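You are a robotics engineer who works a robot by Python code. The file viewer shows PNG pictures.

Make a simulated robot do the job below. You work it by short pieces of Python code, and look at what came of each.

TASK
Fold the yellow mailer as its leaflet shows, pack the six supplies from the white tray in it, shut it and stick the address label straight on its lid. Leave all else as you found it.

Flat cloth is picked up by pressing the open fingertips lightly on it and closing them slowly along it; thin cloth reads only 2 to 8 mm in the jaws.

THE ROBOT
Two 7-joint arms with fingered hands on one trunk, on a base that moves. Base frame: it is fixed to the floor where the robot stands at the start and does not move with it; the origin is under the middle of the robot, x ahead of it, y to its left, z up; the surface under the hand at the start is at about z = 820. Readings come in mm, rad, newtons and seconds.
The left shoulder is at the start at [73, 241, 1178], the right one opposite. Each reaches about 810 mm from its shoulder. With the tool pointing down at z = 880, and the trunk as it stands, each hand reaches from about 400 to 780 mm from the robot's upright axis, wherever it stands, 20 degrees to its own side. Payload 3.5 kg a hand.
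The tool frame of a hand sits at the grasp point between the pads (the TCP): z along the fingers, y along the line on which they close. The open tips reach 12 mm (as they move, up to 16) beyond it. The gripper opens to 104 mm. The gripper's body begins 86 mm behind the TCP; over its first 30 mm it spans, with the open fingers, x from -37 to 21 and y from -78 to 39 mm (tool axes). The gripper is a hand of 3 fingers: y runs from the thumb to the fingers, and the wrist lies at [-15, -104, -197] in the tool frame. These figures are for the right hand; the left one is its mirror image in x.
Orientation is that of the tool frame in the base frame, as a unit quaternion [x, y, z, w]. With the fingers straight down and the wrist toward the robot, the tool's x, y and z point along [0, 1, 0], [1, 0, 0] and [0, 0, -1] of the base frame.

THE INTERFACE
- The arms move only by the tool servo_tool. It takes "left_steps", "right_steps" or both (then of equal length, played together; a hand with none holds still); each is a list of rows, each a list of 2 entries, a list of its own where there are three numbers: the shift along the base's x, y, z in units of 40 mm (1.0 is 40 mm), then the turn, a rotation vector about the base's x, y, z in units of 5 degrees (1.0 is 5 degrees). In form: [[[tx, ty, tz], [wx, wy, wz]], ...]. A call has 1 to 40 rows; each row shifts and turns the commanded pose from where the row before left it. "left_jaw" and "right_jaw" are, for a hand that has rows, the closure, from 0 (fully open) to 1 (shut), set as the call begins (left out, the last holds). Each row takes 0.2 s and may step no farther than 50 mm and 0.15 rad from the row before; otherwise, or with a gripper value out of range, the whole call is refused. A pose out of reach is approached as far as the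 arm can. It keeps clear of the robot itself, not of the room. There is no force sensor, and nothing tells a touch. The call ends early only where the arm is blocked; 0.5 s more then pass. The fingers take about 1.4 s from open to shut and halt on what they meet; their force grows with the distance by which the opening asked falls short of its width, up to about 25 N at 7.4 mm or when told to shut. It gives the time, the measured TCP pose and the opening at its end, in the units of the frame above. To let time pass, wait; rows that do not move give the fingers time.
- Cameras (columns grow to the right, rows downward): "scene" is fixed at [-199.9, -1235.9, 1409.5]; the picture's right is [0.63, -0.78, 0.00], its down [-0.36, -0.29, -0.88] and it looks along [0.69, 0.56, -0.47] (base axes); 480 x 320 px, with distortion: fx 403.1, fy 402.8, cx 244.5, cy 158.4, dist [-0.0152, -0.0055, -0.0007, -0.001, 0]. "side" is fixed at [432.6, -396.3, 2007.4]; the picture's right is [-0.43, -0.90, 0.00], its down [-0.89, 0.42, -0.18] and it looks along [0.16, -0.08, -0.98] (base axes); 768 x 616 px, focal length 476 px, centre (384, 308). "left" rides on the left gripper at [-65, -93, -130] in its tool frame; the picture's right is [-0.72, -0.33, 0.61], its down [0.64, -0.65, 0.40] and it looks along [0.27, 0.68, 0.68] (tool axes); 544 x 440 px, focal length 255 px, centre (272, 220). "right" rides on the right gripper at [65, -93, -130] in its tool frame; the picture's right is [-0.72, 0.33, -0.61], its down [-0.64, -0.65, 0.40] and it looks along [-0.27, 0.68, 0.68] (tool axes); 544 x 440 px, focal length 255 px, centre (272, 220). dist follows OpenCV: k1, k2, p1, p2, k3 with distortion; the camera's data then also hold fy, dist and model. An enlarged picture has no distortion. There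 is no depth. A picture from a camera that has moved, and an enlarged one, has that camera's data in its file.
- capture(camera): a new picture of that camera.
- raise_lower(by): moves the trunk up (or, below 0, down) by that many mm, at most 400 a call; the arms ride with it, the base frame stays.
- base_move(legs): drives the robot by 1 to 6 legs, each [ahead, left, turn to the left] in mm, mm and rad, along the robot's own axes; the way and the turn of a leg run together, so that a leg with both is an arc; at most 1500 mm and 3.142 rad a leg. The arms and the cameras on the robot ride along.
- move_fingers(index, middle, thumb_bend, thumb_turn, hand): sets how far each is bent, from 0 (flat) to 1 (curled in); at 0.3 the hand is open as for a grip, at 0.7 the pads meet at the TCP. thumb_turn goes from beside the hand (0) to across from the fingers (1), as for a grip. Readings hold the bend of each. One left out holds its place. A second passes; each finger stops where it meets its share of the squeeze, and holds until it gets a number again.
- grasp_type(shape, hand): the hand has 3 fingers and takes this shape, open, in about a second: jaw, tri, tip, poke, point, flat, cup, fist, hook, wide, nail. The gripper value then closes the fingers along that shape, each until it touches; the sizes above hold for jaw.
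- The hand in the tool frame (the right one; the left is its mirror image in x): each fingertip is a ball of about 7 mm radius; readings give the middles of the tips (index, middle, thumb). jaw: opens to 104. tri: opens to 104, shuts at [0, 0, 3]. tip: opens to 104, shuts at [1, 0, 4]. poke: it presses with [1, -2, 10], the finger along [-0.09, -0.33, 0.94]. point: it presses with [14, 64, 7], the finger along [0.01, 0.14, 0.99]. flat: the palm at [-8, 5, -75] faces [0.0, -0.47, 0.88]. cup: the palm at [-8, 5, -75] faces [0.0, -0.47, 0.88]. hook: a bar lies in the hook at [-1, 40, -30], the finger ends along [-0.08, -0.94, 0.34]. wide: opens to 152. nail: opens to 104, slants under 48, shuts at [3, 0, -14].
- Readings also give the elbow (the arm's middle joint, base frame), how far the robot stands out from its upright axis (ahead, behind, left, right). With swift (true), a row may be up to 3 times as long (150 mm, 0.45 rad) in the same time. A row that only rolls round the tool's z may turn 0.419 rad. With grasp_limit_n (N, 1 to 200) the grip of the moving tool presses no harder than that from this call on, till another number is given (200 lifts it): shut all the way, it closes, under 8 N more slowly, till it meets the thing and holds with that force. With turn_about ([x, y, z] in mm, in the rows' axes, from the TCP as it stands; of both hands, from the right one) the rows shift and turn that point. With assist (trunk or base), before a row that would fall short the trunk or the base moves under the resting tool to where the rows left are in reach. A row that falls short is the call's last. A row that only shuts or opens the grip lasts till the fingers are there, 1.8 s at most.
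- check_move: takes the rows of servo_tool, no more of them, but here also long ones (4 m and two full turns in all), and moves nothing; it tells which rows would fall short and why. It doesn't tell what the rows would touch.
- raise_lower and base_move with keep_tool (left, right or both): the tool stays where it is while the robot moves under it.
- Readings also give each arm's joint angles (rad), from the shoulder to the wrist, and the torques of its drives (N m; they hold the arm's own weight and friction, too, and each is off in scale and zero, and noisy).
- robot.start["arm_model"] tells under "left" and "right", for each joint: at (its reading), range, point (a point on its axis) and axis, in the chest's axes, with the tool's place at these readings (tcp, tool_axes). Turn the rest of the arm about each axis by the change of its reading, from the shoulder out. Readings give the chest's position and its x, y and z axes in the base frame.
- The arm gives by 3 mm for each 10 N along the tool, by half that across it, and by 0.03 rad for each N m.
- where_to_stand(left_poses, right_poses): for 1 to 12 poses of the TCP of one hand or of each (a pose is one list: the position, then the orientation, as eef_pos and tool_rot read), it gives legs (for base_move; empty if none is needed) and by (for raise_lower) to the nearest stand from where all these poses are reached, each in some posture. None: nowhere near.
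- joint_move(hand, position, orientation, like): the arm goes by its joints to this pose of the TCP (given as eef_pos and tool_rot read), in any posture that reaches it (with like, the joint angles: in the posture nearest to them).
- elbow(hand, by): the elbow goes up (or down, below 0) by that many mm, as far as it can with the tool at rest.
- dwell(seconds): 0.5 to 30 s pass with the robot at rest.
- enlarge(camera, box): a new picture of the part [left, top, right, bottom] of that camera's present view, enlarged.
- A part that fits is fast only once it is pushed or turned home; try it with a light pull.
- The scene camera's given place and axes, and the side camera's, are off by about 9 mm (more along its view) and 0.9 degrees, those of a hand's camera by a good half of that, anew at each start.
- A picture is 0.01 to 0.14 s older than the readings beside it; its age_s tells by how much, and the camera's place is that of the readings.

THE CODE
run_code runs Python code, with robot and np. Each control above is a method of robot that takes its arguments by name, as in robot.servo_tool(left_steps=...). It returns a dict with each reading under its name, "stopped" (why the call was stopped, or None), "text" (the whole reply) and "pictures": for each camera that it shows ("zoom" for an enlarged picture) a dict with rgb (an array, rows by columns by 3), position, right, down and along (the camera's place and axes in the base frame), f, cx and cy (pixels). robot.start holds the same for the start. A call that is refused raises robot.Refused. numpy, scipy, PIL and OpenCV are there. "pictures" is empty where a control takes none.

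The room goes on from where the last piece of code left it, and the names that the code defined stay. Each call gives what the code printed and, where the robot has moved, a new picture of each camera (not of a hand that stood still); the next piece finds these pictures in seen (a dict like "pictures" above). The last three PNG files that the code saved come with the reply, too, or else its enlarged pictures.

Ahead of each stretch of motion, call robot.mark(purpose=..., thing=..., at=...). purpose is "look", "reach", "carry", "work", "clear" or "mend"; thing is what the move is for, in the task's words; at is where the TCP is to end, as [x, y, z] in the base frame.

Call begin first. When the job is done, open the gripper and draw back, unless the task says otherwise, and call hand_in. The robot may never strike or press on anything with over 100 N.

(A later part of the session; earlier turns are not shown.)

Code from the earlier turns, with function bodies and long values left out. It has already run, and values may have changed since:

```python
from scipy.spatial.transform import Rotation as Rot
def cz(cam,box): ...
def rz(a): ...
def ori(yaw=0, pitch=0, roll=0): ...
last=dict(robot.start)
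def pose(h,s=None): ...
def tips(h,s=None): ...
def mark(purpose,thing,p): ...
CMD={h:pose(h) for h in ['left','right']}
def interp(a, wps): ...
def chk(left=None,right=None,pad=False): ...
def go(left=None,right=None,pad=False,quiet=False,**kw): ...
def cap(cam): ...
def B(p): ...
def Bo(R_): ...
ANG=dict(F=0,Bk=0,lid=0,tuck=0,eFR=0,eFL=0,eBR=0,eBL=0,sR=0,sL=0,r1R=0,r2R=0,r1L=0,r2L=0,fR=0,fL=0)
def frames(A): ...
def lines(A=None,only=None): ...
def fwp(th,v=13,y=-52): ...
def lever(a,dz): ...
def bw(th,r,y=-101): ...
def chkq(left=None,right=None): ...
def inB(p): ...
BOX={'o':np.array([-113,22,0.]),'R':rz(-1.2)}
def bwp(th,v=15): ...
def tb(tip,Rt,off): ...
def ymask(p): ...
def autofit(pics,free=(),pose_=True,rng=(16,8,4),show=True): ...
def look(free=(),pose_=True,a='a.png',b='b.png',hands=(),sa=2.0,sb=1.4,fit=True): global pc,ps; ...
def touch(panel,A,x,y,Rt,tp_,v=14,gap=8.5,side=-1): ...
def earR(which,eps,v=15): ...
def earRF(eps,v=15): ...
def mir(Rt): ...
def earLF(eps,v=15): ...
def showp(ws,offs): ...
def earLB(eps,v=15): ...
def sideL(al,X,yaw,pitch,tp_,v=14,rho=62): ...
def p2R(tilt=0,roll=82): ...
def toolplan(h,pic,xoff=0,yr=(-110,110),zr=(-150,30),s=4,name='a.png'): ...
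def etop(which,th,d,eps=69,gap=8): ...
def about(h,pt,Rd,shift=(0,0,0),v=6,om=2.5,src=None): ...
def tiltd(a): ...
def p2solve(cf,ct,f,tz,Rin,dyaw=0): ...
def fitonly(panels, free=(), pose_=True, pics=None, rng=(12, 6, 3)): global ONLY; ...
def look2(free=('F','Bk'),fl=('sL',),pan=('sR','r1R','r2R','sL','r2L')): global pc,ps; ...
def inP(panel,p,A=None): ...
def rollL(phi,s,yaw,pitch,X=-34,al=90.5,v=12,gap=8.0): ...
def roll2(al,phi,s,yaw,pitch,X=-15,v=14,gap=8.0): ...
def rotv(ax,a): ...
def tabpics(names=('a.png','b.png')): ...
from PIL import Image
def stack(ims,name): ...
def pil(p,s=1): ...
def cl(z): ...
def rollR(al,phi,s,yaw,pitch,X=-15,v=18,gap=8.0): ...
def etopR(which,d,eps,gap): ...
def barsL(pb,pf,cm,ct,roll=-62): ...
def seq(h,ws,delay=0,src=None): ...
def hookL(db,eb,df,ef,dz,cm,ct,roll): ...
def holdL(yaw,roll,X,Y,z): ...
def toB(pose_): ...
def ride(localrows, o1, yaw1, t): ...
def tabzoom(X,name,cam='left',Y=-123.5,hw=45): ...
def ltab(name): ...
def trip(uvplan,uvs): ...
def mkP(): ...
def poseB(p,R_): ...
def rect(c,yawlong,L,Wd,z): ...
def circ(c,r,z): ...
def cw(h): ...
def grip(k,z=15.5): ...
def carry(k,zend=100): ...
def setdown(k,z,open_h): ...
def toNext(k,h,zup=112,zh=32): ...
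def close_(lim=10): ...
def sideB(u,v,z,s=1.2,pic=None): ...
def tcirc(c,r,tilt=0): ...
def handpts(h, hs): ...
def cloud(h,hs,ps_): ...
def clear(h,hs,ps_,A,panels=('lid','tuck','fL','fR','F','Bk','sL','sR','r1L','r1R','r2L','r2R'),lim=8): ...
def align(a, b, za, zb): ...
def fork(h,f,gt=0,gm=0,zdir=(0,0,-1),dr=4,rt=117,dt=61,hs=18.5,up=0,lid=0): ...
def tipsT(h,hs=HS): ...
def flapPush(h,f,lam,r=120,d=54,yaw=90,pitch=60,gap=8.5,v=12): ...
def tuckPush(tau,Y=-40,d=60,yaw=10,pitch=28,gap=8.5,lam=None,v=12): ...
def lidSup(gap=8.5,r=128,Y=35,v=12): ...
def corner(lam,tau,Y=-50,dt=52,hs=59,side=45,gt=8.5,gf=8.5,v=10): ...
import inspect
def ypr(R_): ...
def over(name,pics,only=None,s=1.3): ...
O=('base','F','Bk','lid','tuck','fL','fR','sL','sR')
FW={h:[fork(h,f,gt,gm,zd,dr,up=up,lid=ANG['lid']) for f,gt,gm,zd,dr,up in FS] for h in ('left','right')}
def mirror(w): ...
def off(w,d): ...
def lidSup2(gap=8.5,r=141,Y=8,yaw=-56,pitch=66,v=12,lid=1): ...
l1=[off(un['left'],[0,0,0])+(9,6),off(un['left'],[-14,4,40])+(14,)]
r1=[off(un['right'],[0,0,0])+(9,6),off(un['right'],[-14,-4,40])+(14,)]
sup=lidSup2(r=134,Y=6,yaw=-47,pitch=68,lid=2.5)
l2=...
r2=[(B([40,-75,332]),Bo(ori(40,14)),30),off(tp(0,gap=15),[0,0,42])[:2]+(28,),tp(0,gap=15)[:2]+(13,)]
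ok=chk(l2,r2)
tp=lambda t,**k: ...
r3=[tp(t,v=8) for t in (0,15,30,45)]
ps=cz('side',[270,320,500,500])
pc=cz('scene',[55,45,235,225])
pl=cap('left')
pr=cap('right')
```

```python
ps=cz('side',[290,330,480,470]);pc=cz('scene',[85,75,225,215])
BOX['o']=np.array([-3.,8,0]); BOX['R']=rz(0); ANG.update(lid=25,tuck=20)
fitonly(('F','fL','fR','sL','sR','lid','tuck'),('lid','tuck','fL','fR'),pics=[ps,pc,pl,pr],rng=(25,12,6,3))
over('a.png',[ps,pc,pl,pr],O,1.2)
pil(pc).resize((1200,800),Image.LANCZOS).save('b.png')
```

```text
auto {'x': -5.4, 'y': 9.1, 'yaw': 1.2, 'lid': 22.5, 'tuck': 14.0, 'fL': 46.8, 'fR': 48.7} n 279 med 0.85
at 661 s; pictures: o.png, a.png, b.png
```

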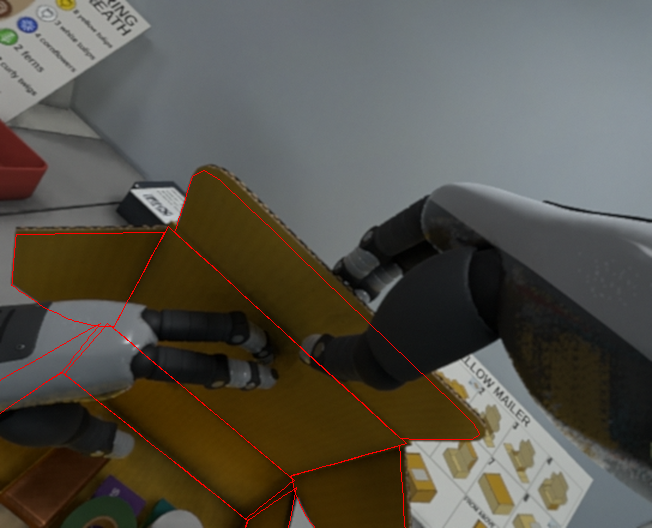

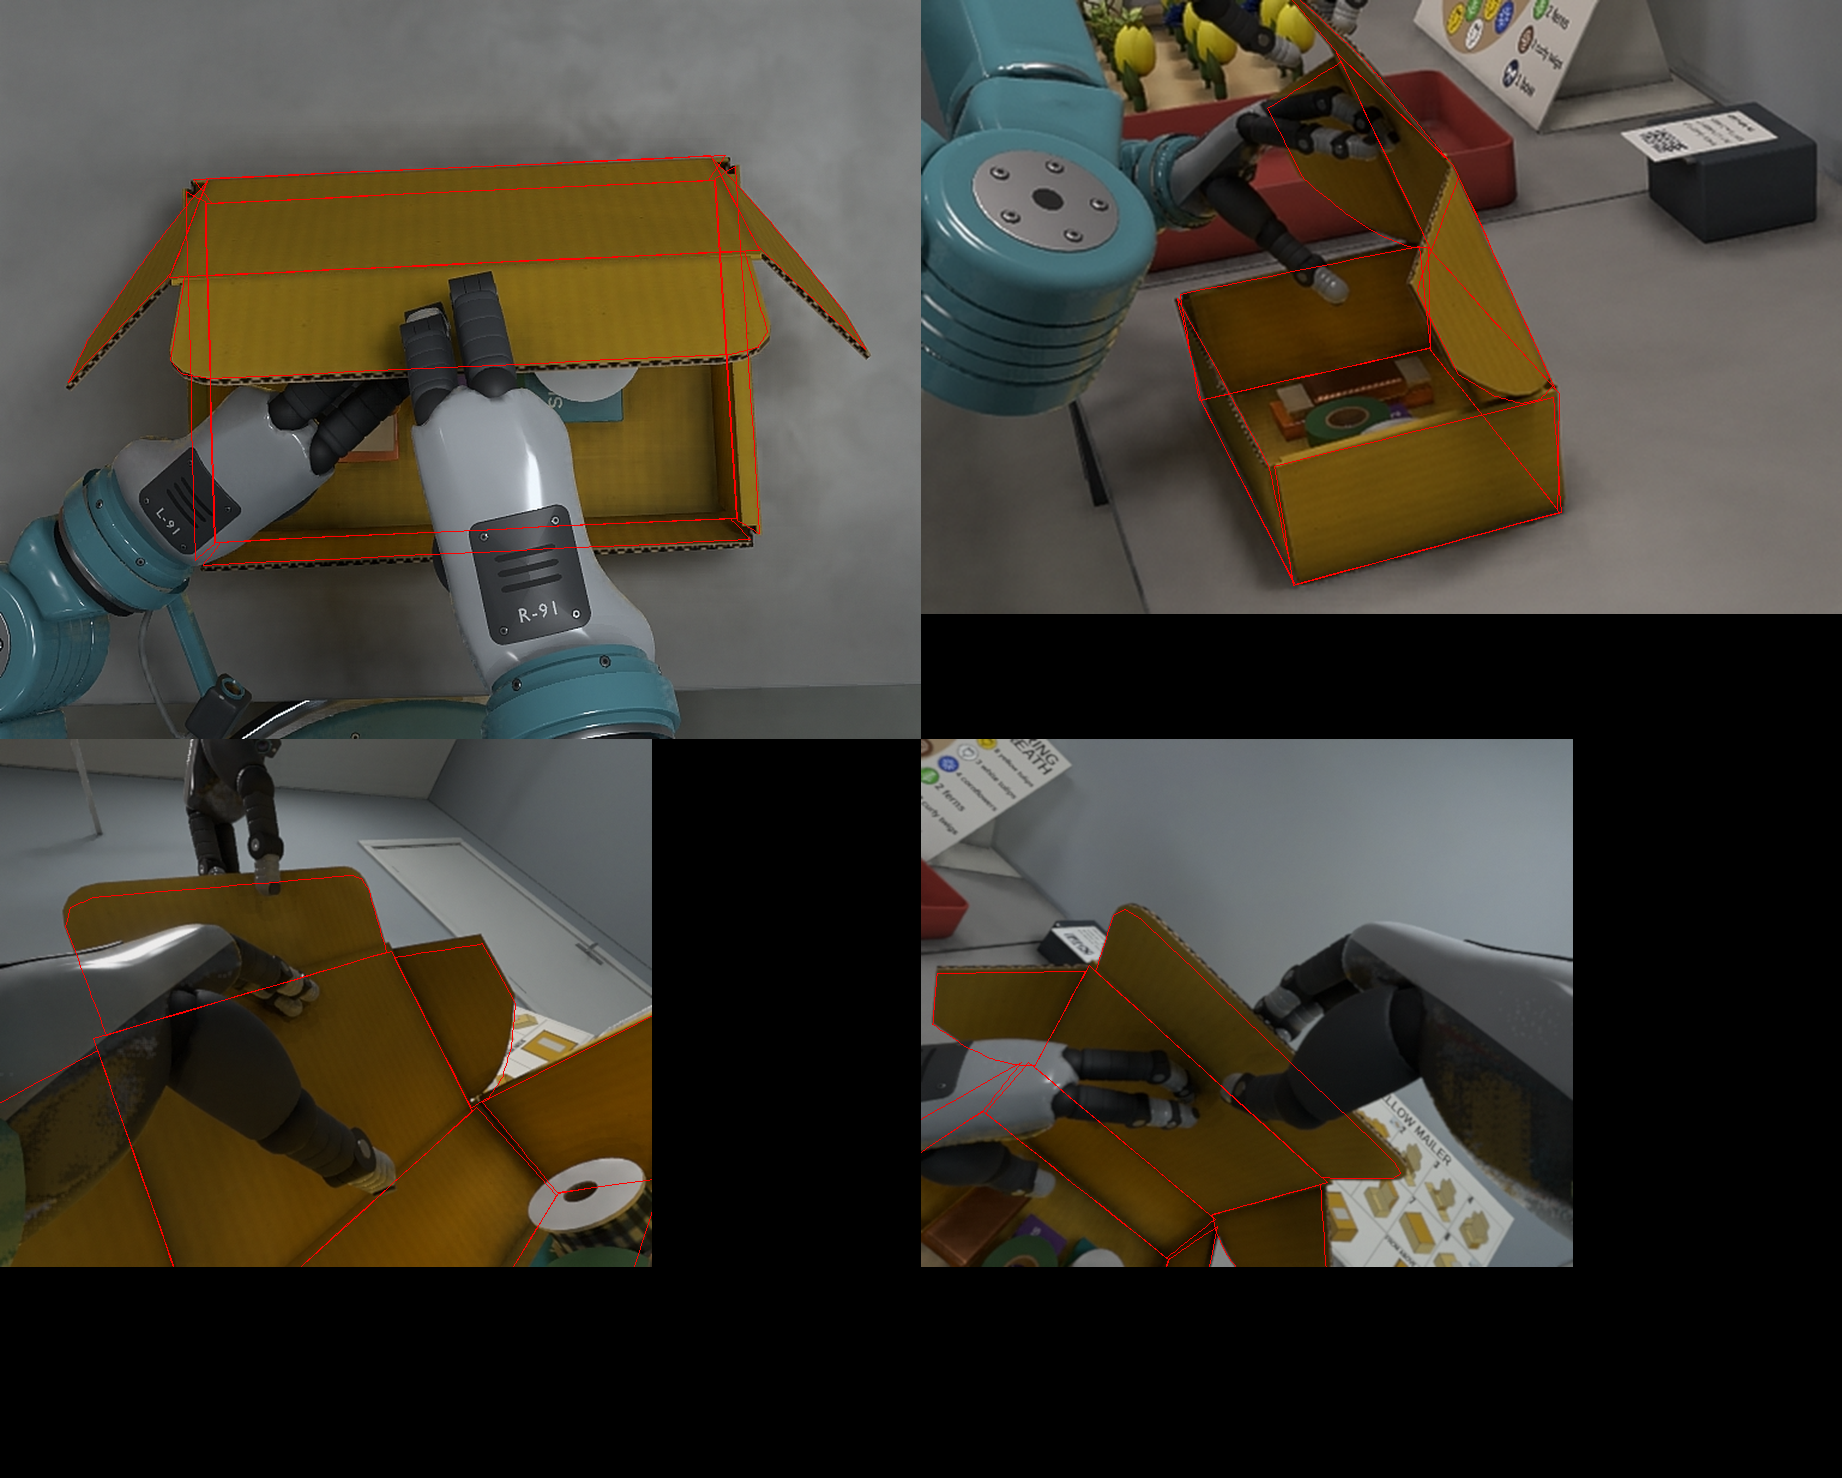

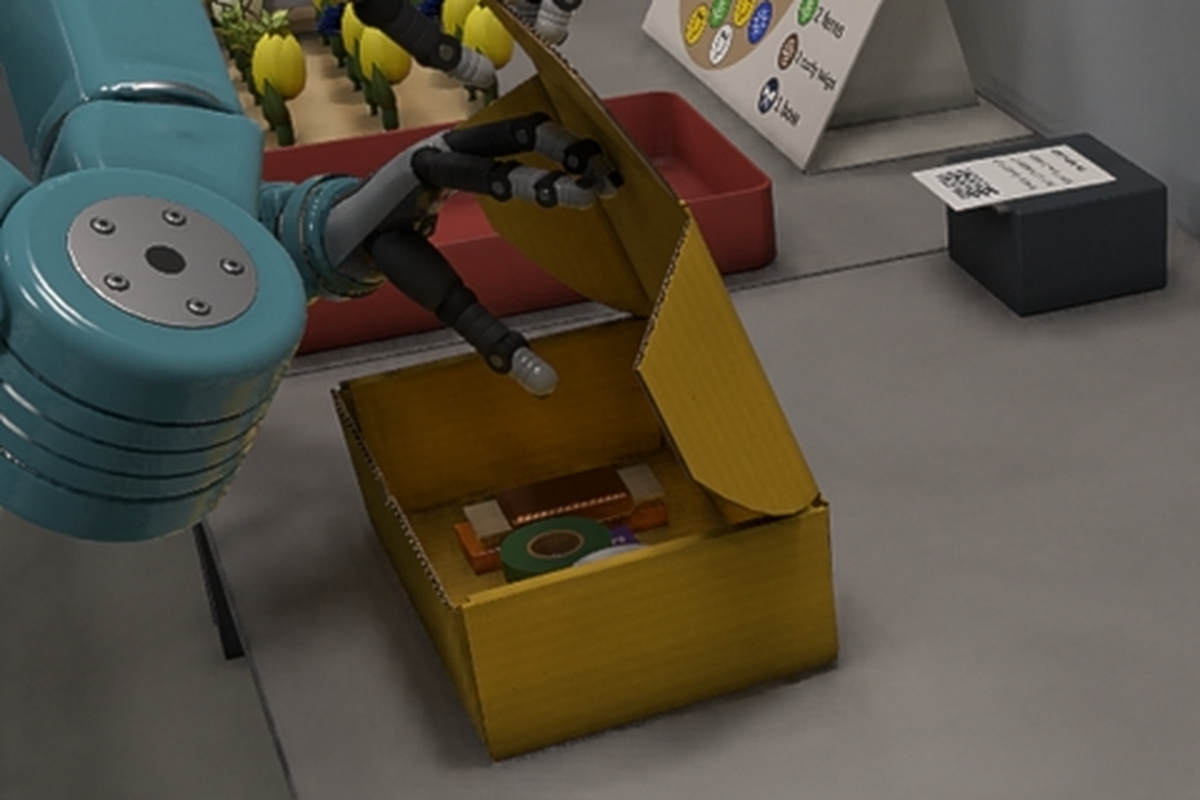

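```python
def fitP(panels,free,pics,rng=(10,6,3)):
    src=inspect.getsource(autofit).replace('def autofit','def _af').replace("                v=np.array(v,float)\n                for a,b","                if k not in ONLY: continue\n                v=np.array(v,float)\n                for a,b")
    src=src.replace("def getx(): return np.array(([BOX['o'][0],BOX['o'][1],np.degrees(np.arctan2(BOX['R'][1,0],BOX['R'][0,0]))] if pose_ else [])+[ANG[k] for k in free],float)","def getx(): return np.array([BOX['o'][0],BOX['o'][1],np.degrees(np.arctan2(BOX['R'][1,0],BOX['R'][0,0]))]+[ANG.get(k,0.5) for k in free],float)")
    src=src.replace("        for k,v in zip(free,x[3 if pose_ else 0:]): ANG[k]=float(v)","        for k,v in zip(free,x[3:]): ANG[k]=float(v)\n        BOX['R']=rz(x[2])@ry(-ANG['tip']); BOX['o'][2]=84*abs(np.sin(np.radians(ANG['tip'])))")
    globals()['ONLY']=panels; exec(src,globals()); _af(pics,free,True,rng)
ANG['tip']=1.5
fitP(('F','fL','fR','sL','sR','lid','tuck'),('tip','lid','tuck','fL','fR'),[ps,pc,pl,pr])
over('a.png',[ps,pc,pl,pr],O,1.2)
def local(k,pT):
    return (np.linalg.inv(frames(ANG)[k])@np.r_[inB(pT),1])[:3]
print('right tips on tuck',[(local('tuck',t)-[329.5,0,1.5]).round(1).tolist() for t in tips('right')])
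print('left tips on lid',[(local('lid',t)-[166,0,1.5]).round(1).tolist() for t in tips('left')])
print('crease T',B((frames(ANG)['lid']@[329.5,0,1.5,1])[:3]))
tipL=np.array(last['left_fingertips'][1])
for dp in (0,8,14,20):
    ax=CMD['left'][1][:,0]
    w=about('left',tipL,rotv(ax*-dp) if False else Rot.from_rotvec(np.radians(-dp)*ax).as_matrix(),src=pose('left'))
    print(dp,ypr(w[1]),[ (t,clear('left',59,w[:2],dict(ANG,tuck=t),panels=('tuck',),lim=30)) for t in (50,60,70,80)],clear('left',59,w[:2],ANG,panels=('fL','F','sL','r1L','r2L'),lim=30))
```

```text
auto {'x': -3.7, 'y': 9.1, 'yaw': 1.1, 'tip': 1.8, 'lid': 21.2, 'tuck': 13.1, 'fL': 47.0, 'fR': 48.4} n 322 med 0.69
right tips on tuck [[56.1, 12.9, -8.0], [56.0, -3.6, -9.6], [59.0, 1.5, 27.4]]
left tips on lid [[141.6, -2.4, 22.5], [134.8, 8.6, 10.0], [45.7, 38.0, 79.3]]
crease T [ 32.61   9.83 243.9 ]
0 ('z', array([ 0.56, -0.73, -0.39]), 'y', array([ 0.25, -0.3 ,  0.92])) [(50, ['tuck/mid2.0 3']), (60, ['tuck/mid2.0 -0']), (70, ['tuck/mid2.0 -4']), (80, ['tuck/idx2.0 -8'])] []
8 ('z', array([ 0.59, -0.77, -0.26]), 'y', array([ 0.17, -0.19,  0.97])) [(50, ['tuck/mid2.0 9']), (60, ['tuck/mid2.0 5']), (70, ['tuck/mid2.0 1']), (80, ['tuck/idx2.0 -5'])] ['F/cam0.0 16', 'sL/body1.7 14', 'r1L/body1.5 14', 'r2L/body1.5 18']
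14 ('z', array([ 0.6 , -0.78, -0.16]), 'y', array([ 0.11, -0.11,  0.99])) [(50, ['tuck/mid1.0 11']), (60, ['tuck/mid2.0 10']), (70, ['tuck/mid2.0 5']), (80, ['tuck/idx2.0 -1'])] ['F/body1.5 -0', 'sL/body1.5 -6', 'r1L/body1.5 -6', 'r2L/body1.5 -1']
20 ('z', array([ 0.61, -0.79, -0.05]), 'y', array([ 0.05, -0.03,  1.  ])) [(50, ['tuck/mid1.0 13', 'table/body2.0 11']), (60, ['tuck/mid1.0 12', 'table/body2.0 11']), (70, ['tuck/mid2.0 10', 'table/body2.0 11']), (80, ['tuck/idx2.0 3', 'table/body2.0 11'])] ['F/body1.5 -13', 'sL/body1.5 -24', 'r1L/body1.3 -24', 'r2L/body1.3 -19', 'table/body2.0 11']
at 661 s; pictures: o.png, a.png
```

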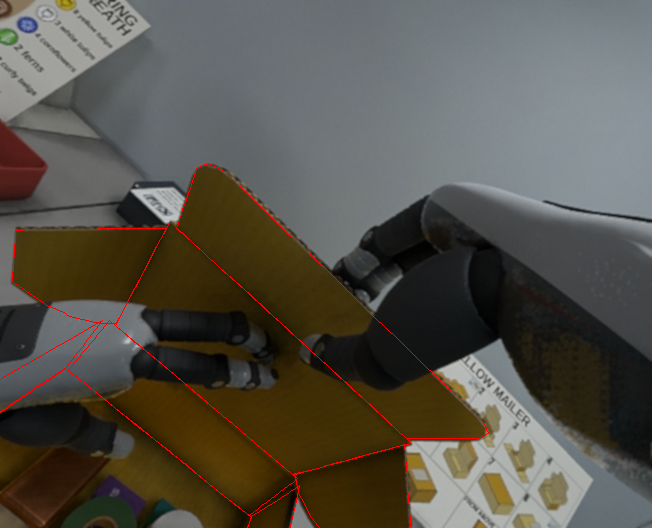

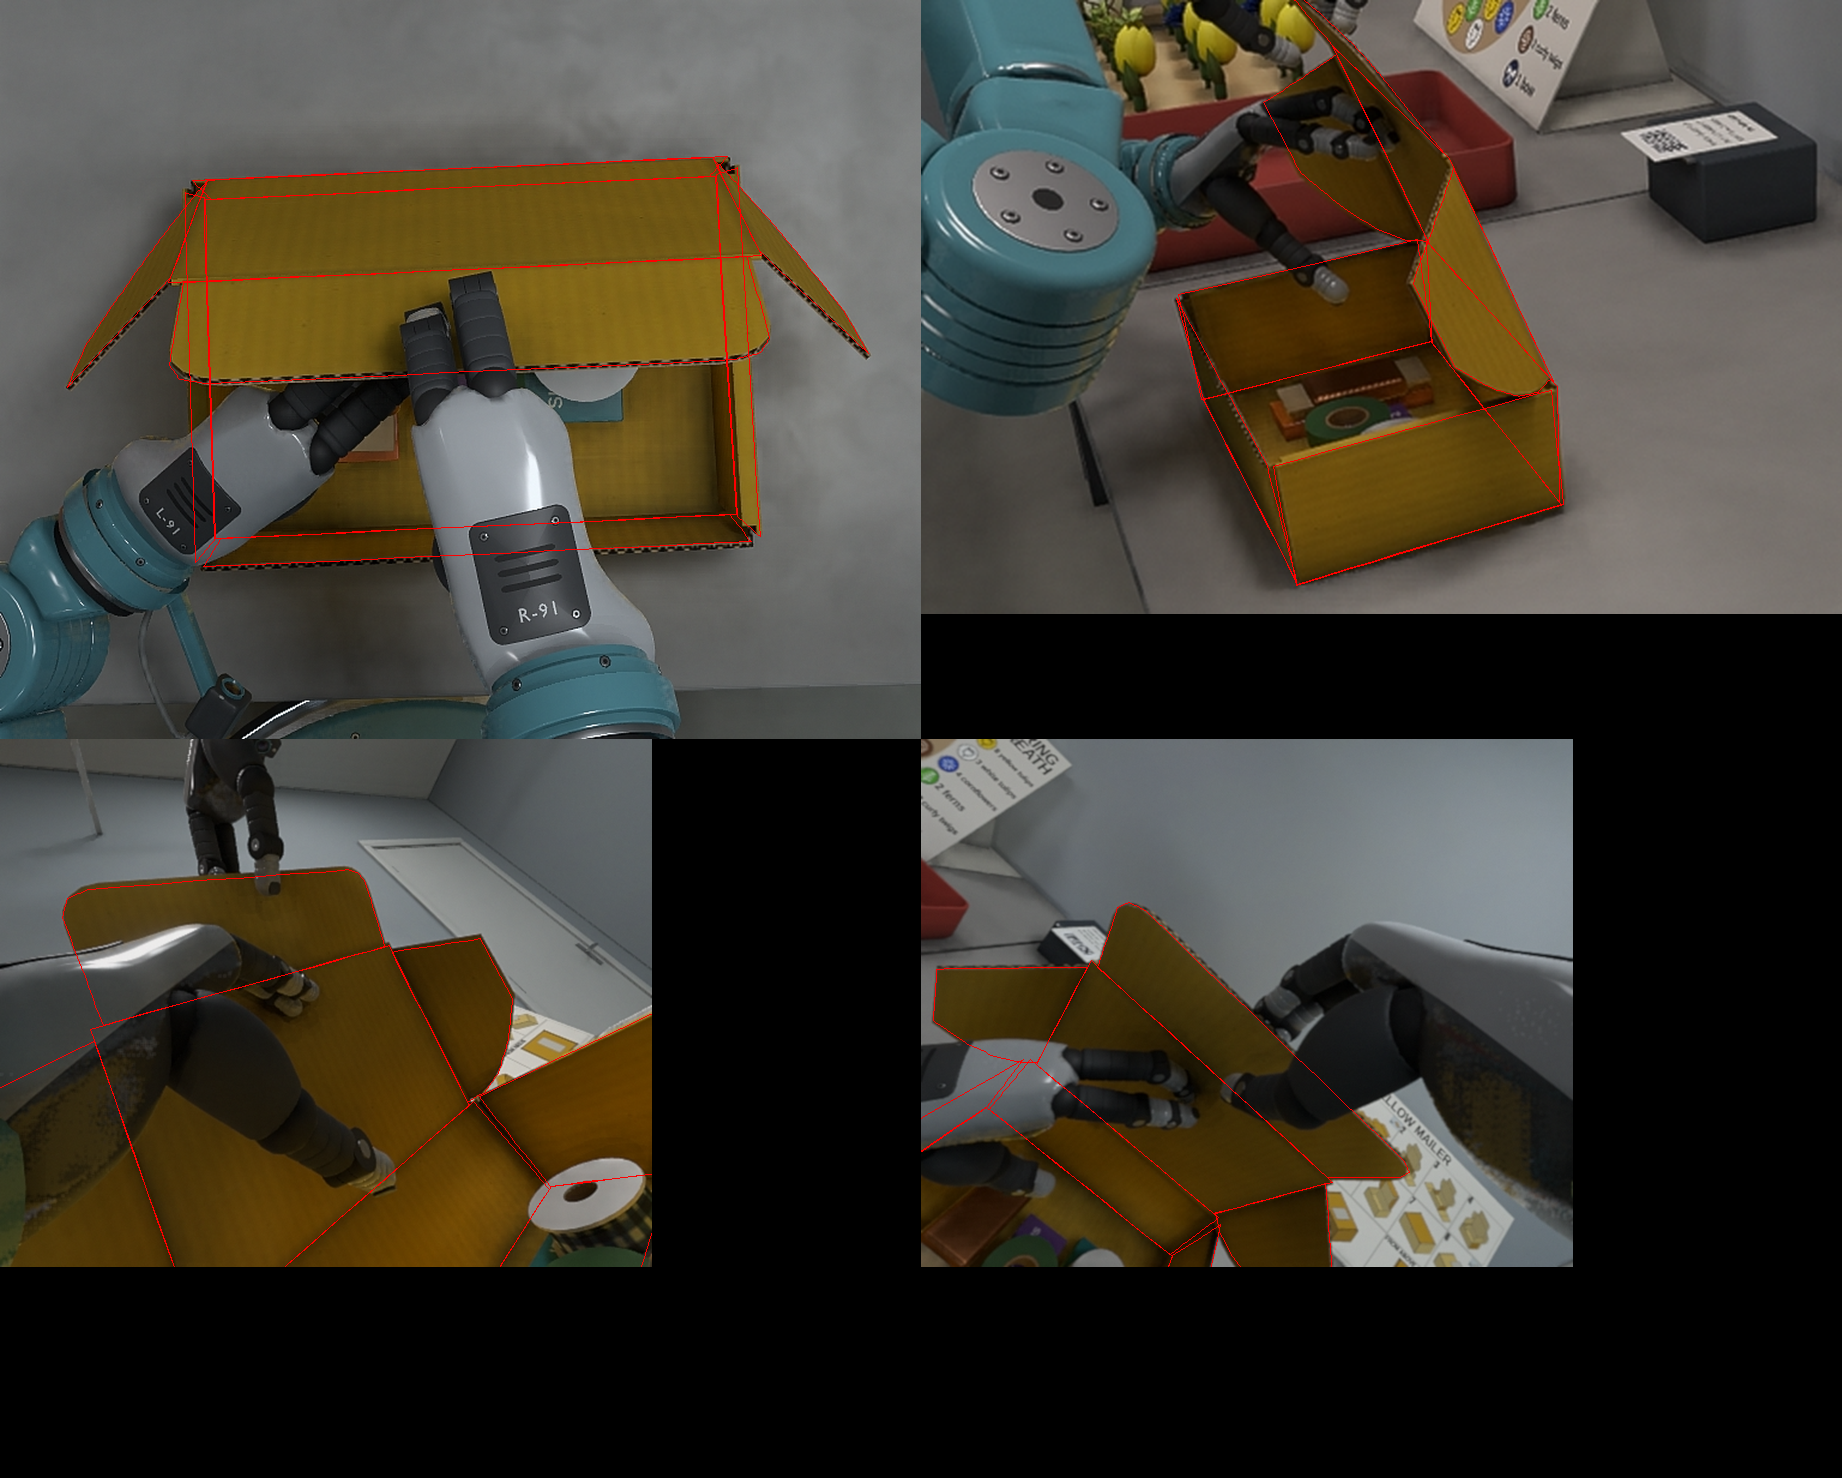

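```python
M0=frames(ANG)['lid']; C0=B((M0@[329.5,0,1.5,1])[:3]); AX=BOX['R'][:,1].copy()
t0=tips('right')[0]; loc=local('tuck',t0)-[329.5,0,1.5]; pR0=CMD['right'][0].copy(); RR0=CMD['right'][1].copy(); A0=dict(ANG); BOX0=(BOX['o'].copy(),BOX['R'].copy())
def tuckArc(t,dz=-4,ex=0):
    M=frames(dict(A0,tuck=t))['tuck']; d=loc[0]-8.5*np.radians(t-A0['tuck'])-ex
    q=BOX0[0]+BOX0[1]@(M@[329.5+d,loc[1],1.5+loc[2],1])[:3]
    return (pR0+(q-t0)+[0,0,dz],RR0,6)
ax=CMD['left'][1][:,0]
wl=about('left',tipL,Rot.from_rotvec(np.radians(-6)*ax).as_matrix(),shift=(0,0,-3.5))
rr=[tuckArc(20,-3),tuckArc(32,-4,.5),tuckArc(44,-4,1)]
mark('work','lid tuck',tuckArc(70)[0])
go([wl],rr)
ps=cz('side',[290,330,480,470]);pc=cz('scene',[85,75,225,215]); pl=cap('left'); pr=cap('right')
ANG.update(tuck=42,tip=.7)
fitP(('F','fL','fR','sL','sR','lid','tuck'),('tip','lid','tuck','fL','fR'),[ps,pc,pl,pr],rng=(16,8,4))
over('a.png',[ps,pc,pl,pr],O,1.2)
print('right tips on tuck',[(local('tuck',t)-[329.5,0,1.5]).round(1).tolist() for t in tips('right')])
print('left tips on lid',[(local('lid',t)-[166,0,1.5]).round(1).tolist() for t in tips('left')])
print('crease T',B((frames(ANG)['lid']@[329.5,0,1.5,1])[:3]))
```

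```text
left tcp [ 11.57  24.88 154.4 ] err [-0.05  0.62 -4.01] rot [ 0.2  -0.05  0.31] w 98.2 elbow [-378.89  286.17  153.7 ] 
   tips [[19.2, 5.8, 210.7], [32.8, 15.9, 211.2], [1.4, 36.7, 97.8]] q [0.094, 0.035, -0.234, 1.506, -0.885, 0.717, 1.014]
right tcp [-26.32  13.73 267.1 ] err [ 1.6  -1.05  0.3 ] rot [ 0.29 -0.21 -0.12] w 20.4 elbow [-217.19 -293.34  282.3 ] 
   tips [[-9.9, 22.0, 271.3], [-7.8, 5.6, 273.0], [-41.2, 10.7, 255.6]] q [0.977, 0.358, -1.208, 2.283, -0.01, -1.653, 1.115]
auto {'x': 1.3, 'y': 9.0, 'yaw': 1.8, 'tip': 0.6, 'lid': 24.5, 'tuck': 40.1, 'fL': 47.8, 'fR': 46.9} n 346 med 0.7
right tips on tuck [[53.8, 13.3, -7.6], [53.2, -3.2, -9.9], [73.6, 3.0, 21.6]]
left tips on lid [[142.8, -3.8, 23.2], [138.4, 5.8, 10.1], [42.9, 27.6, 78.6]]
crease T [ 33.61  10.07 238.25]
at 665 s; pictures: scene, right, left, side, o.png, a.png
```

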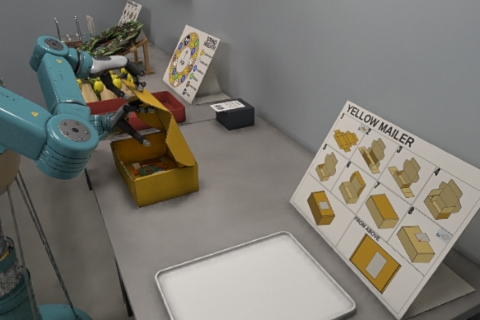

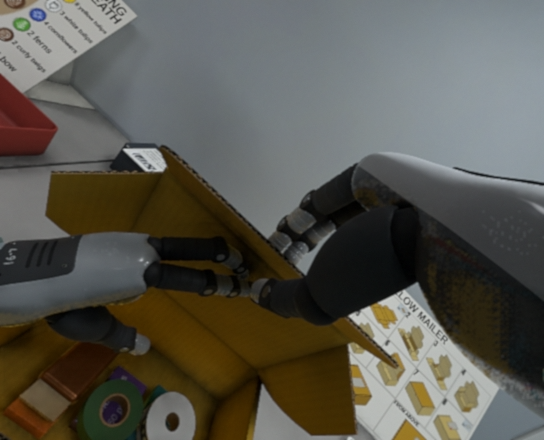

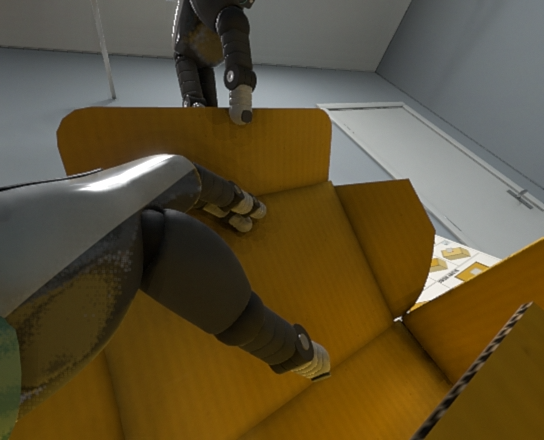

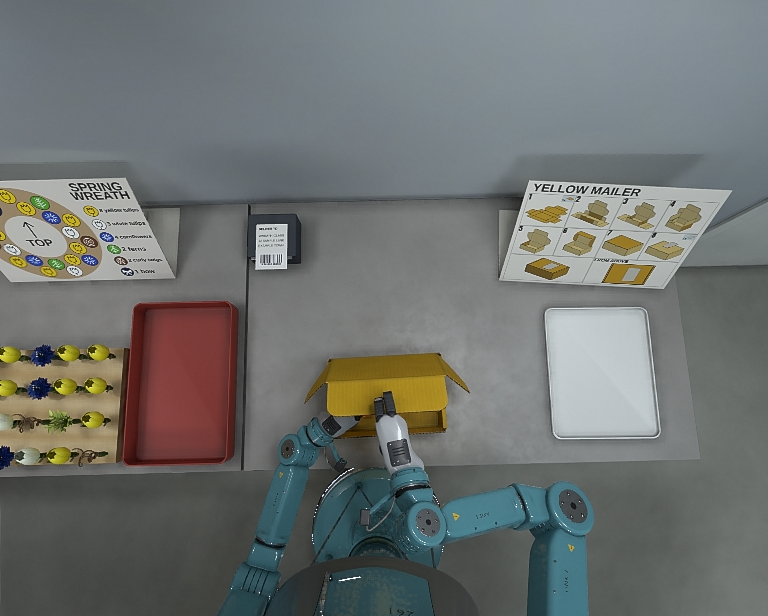

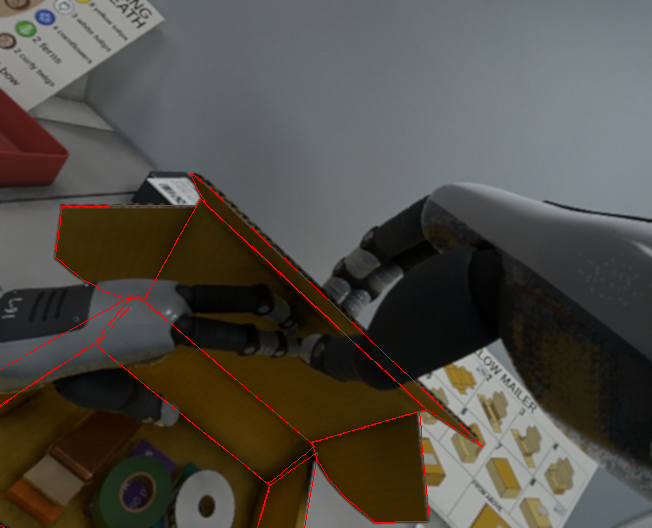

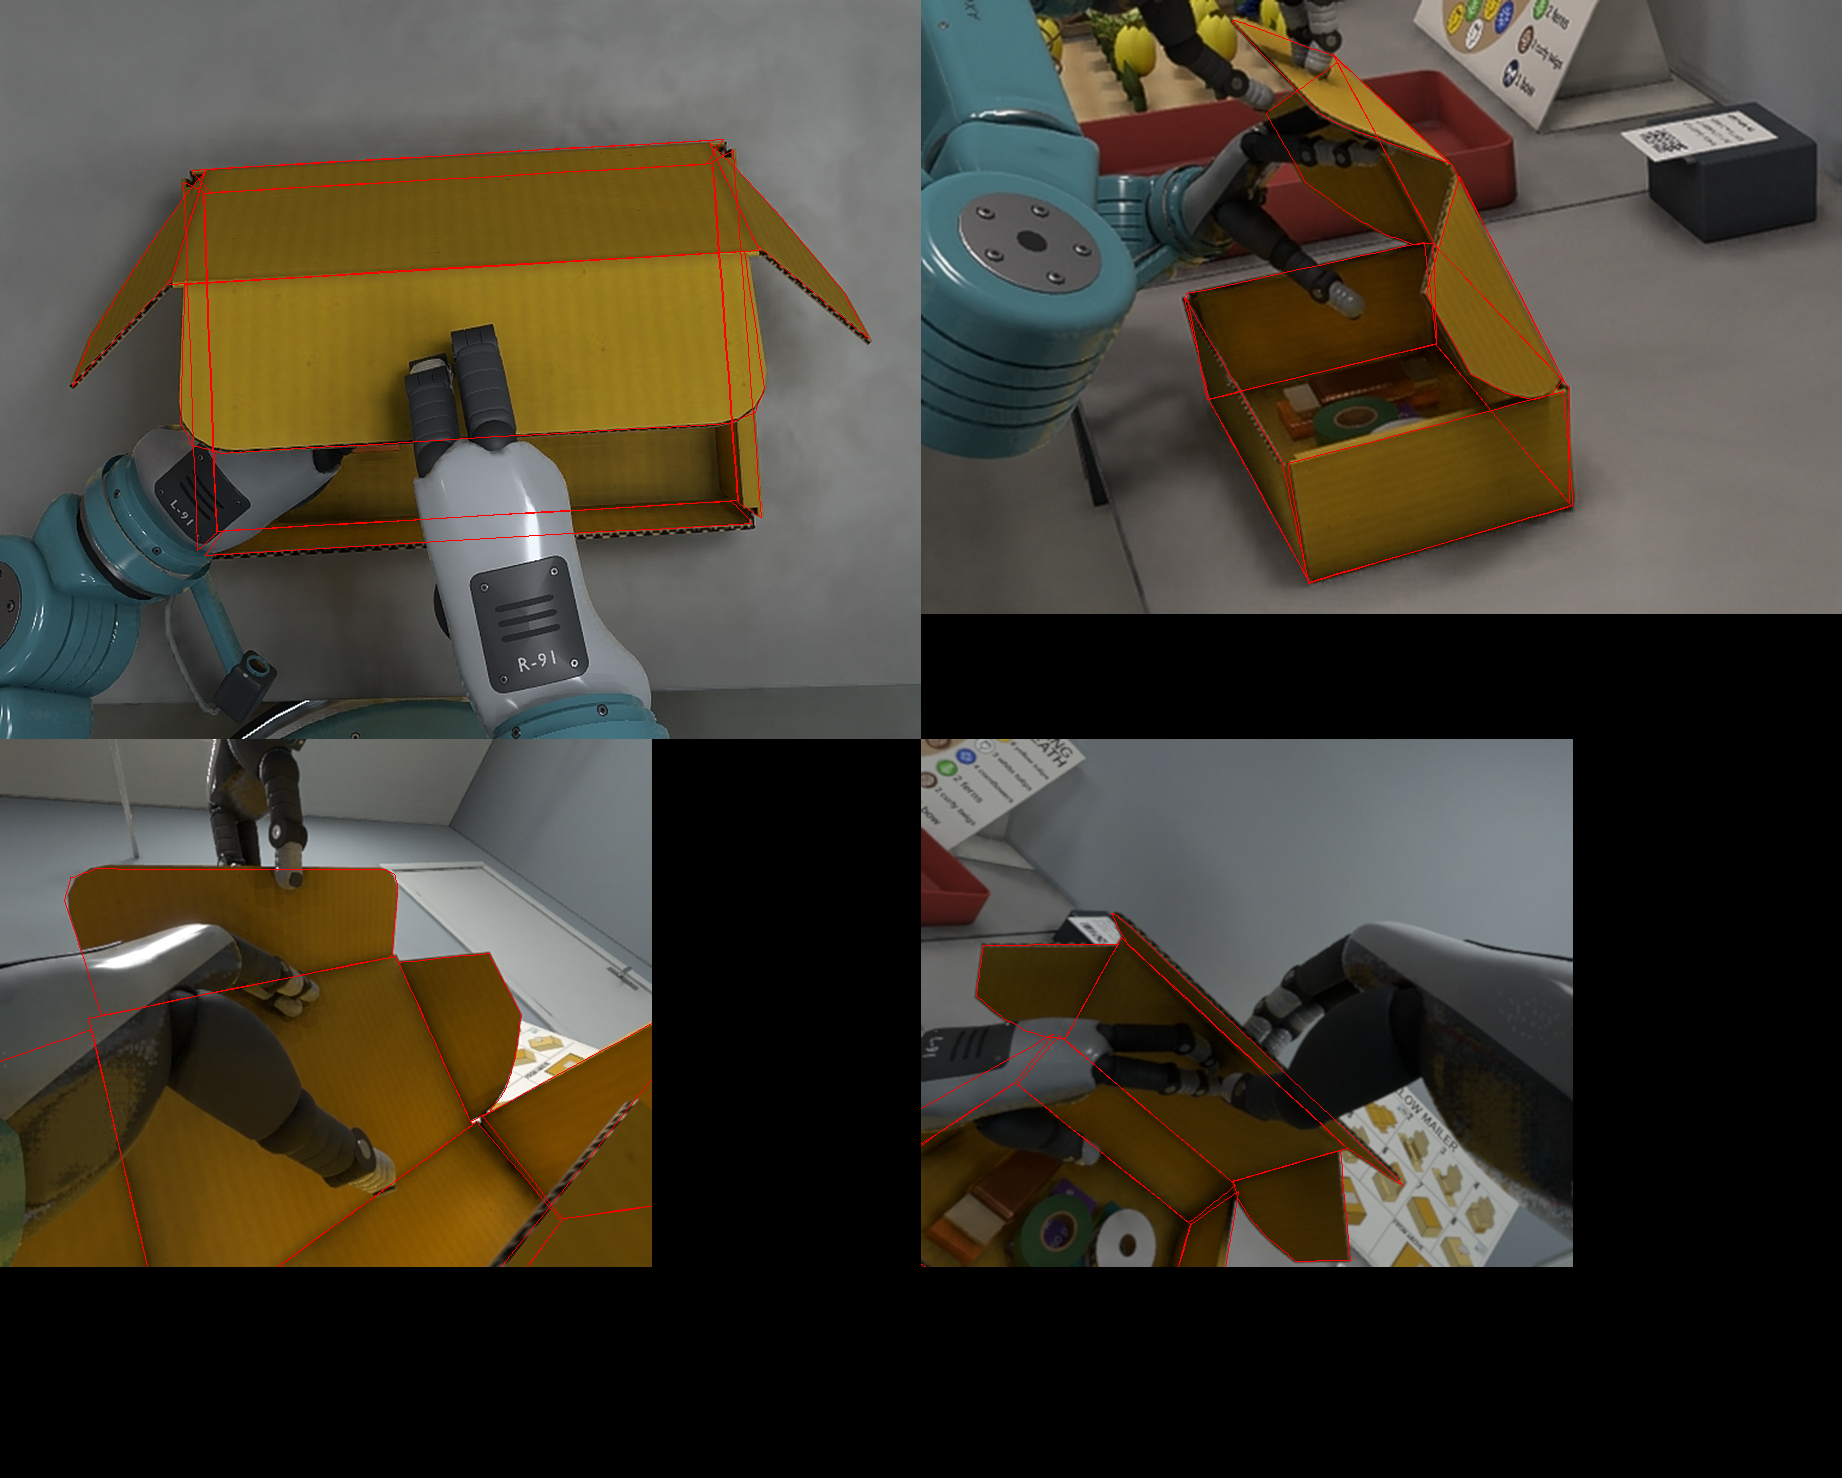

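```python
rr=[tuckArc(55,-4.5,1.5),tuckArc(65,-5,2)]
go(None,rr,quiet=True)
pc=cz('scene',[85,75,225,215]); ps=cz('side',[290,330,480,470]); pl=cap('left'); pr=cap('right')
ANG.update(tuck=60)
fitP(('F','fL','fR','sL','sR','lid','tuck'),('tip','lid','tuck','fL','fR'),[ps,pc,pl,pr],rng=(12,6,3))
over('a.png',[ps,pc,pl,pr],O,1.2)
print('right tips on tuck',[(local('tuck',t)-[329.5,0,1.5]).round(1).tolist() for t in tips('right')])
print('left tips on lid',[(local('lid',t)-[166,0,1.5]).round(1).tolist() for t in tips('left')])
print({k:v for k,v in last.items() if 'stand' in k or 'out' in k or 'ahead' in k})
```

```text
auto {'x': 1.5, 'y': 8.8, 'yaw': 1.8, 'tip': 0.3, 'lid': 24.5, 'tuck': 59.5, 'fL': 46.1, 'fR': 43.7} n 366 med 0.7
right tips on tuck [[53.6, 14.6, -8.7], [49.9, -3.3, -10.3], [79.7, 3.4, 12.5]]
left tips on lid [[147.4, -3.8, 22.3], [143.0, 5.8, 9.1], [47.1, 27.7, 76.9]]
{'stands out': [521.0, 240.0, 299.0, 393.0], "left joints allow a turn about the tool's z of": [3.665, -0.349], "right joints allow a turn about the tool's z of": [0.873, -4.712]}
at 671 s; pictures: scene, right, side, o.png, a.png
```

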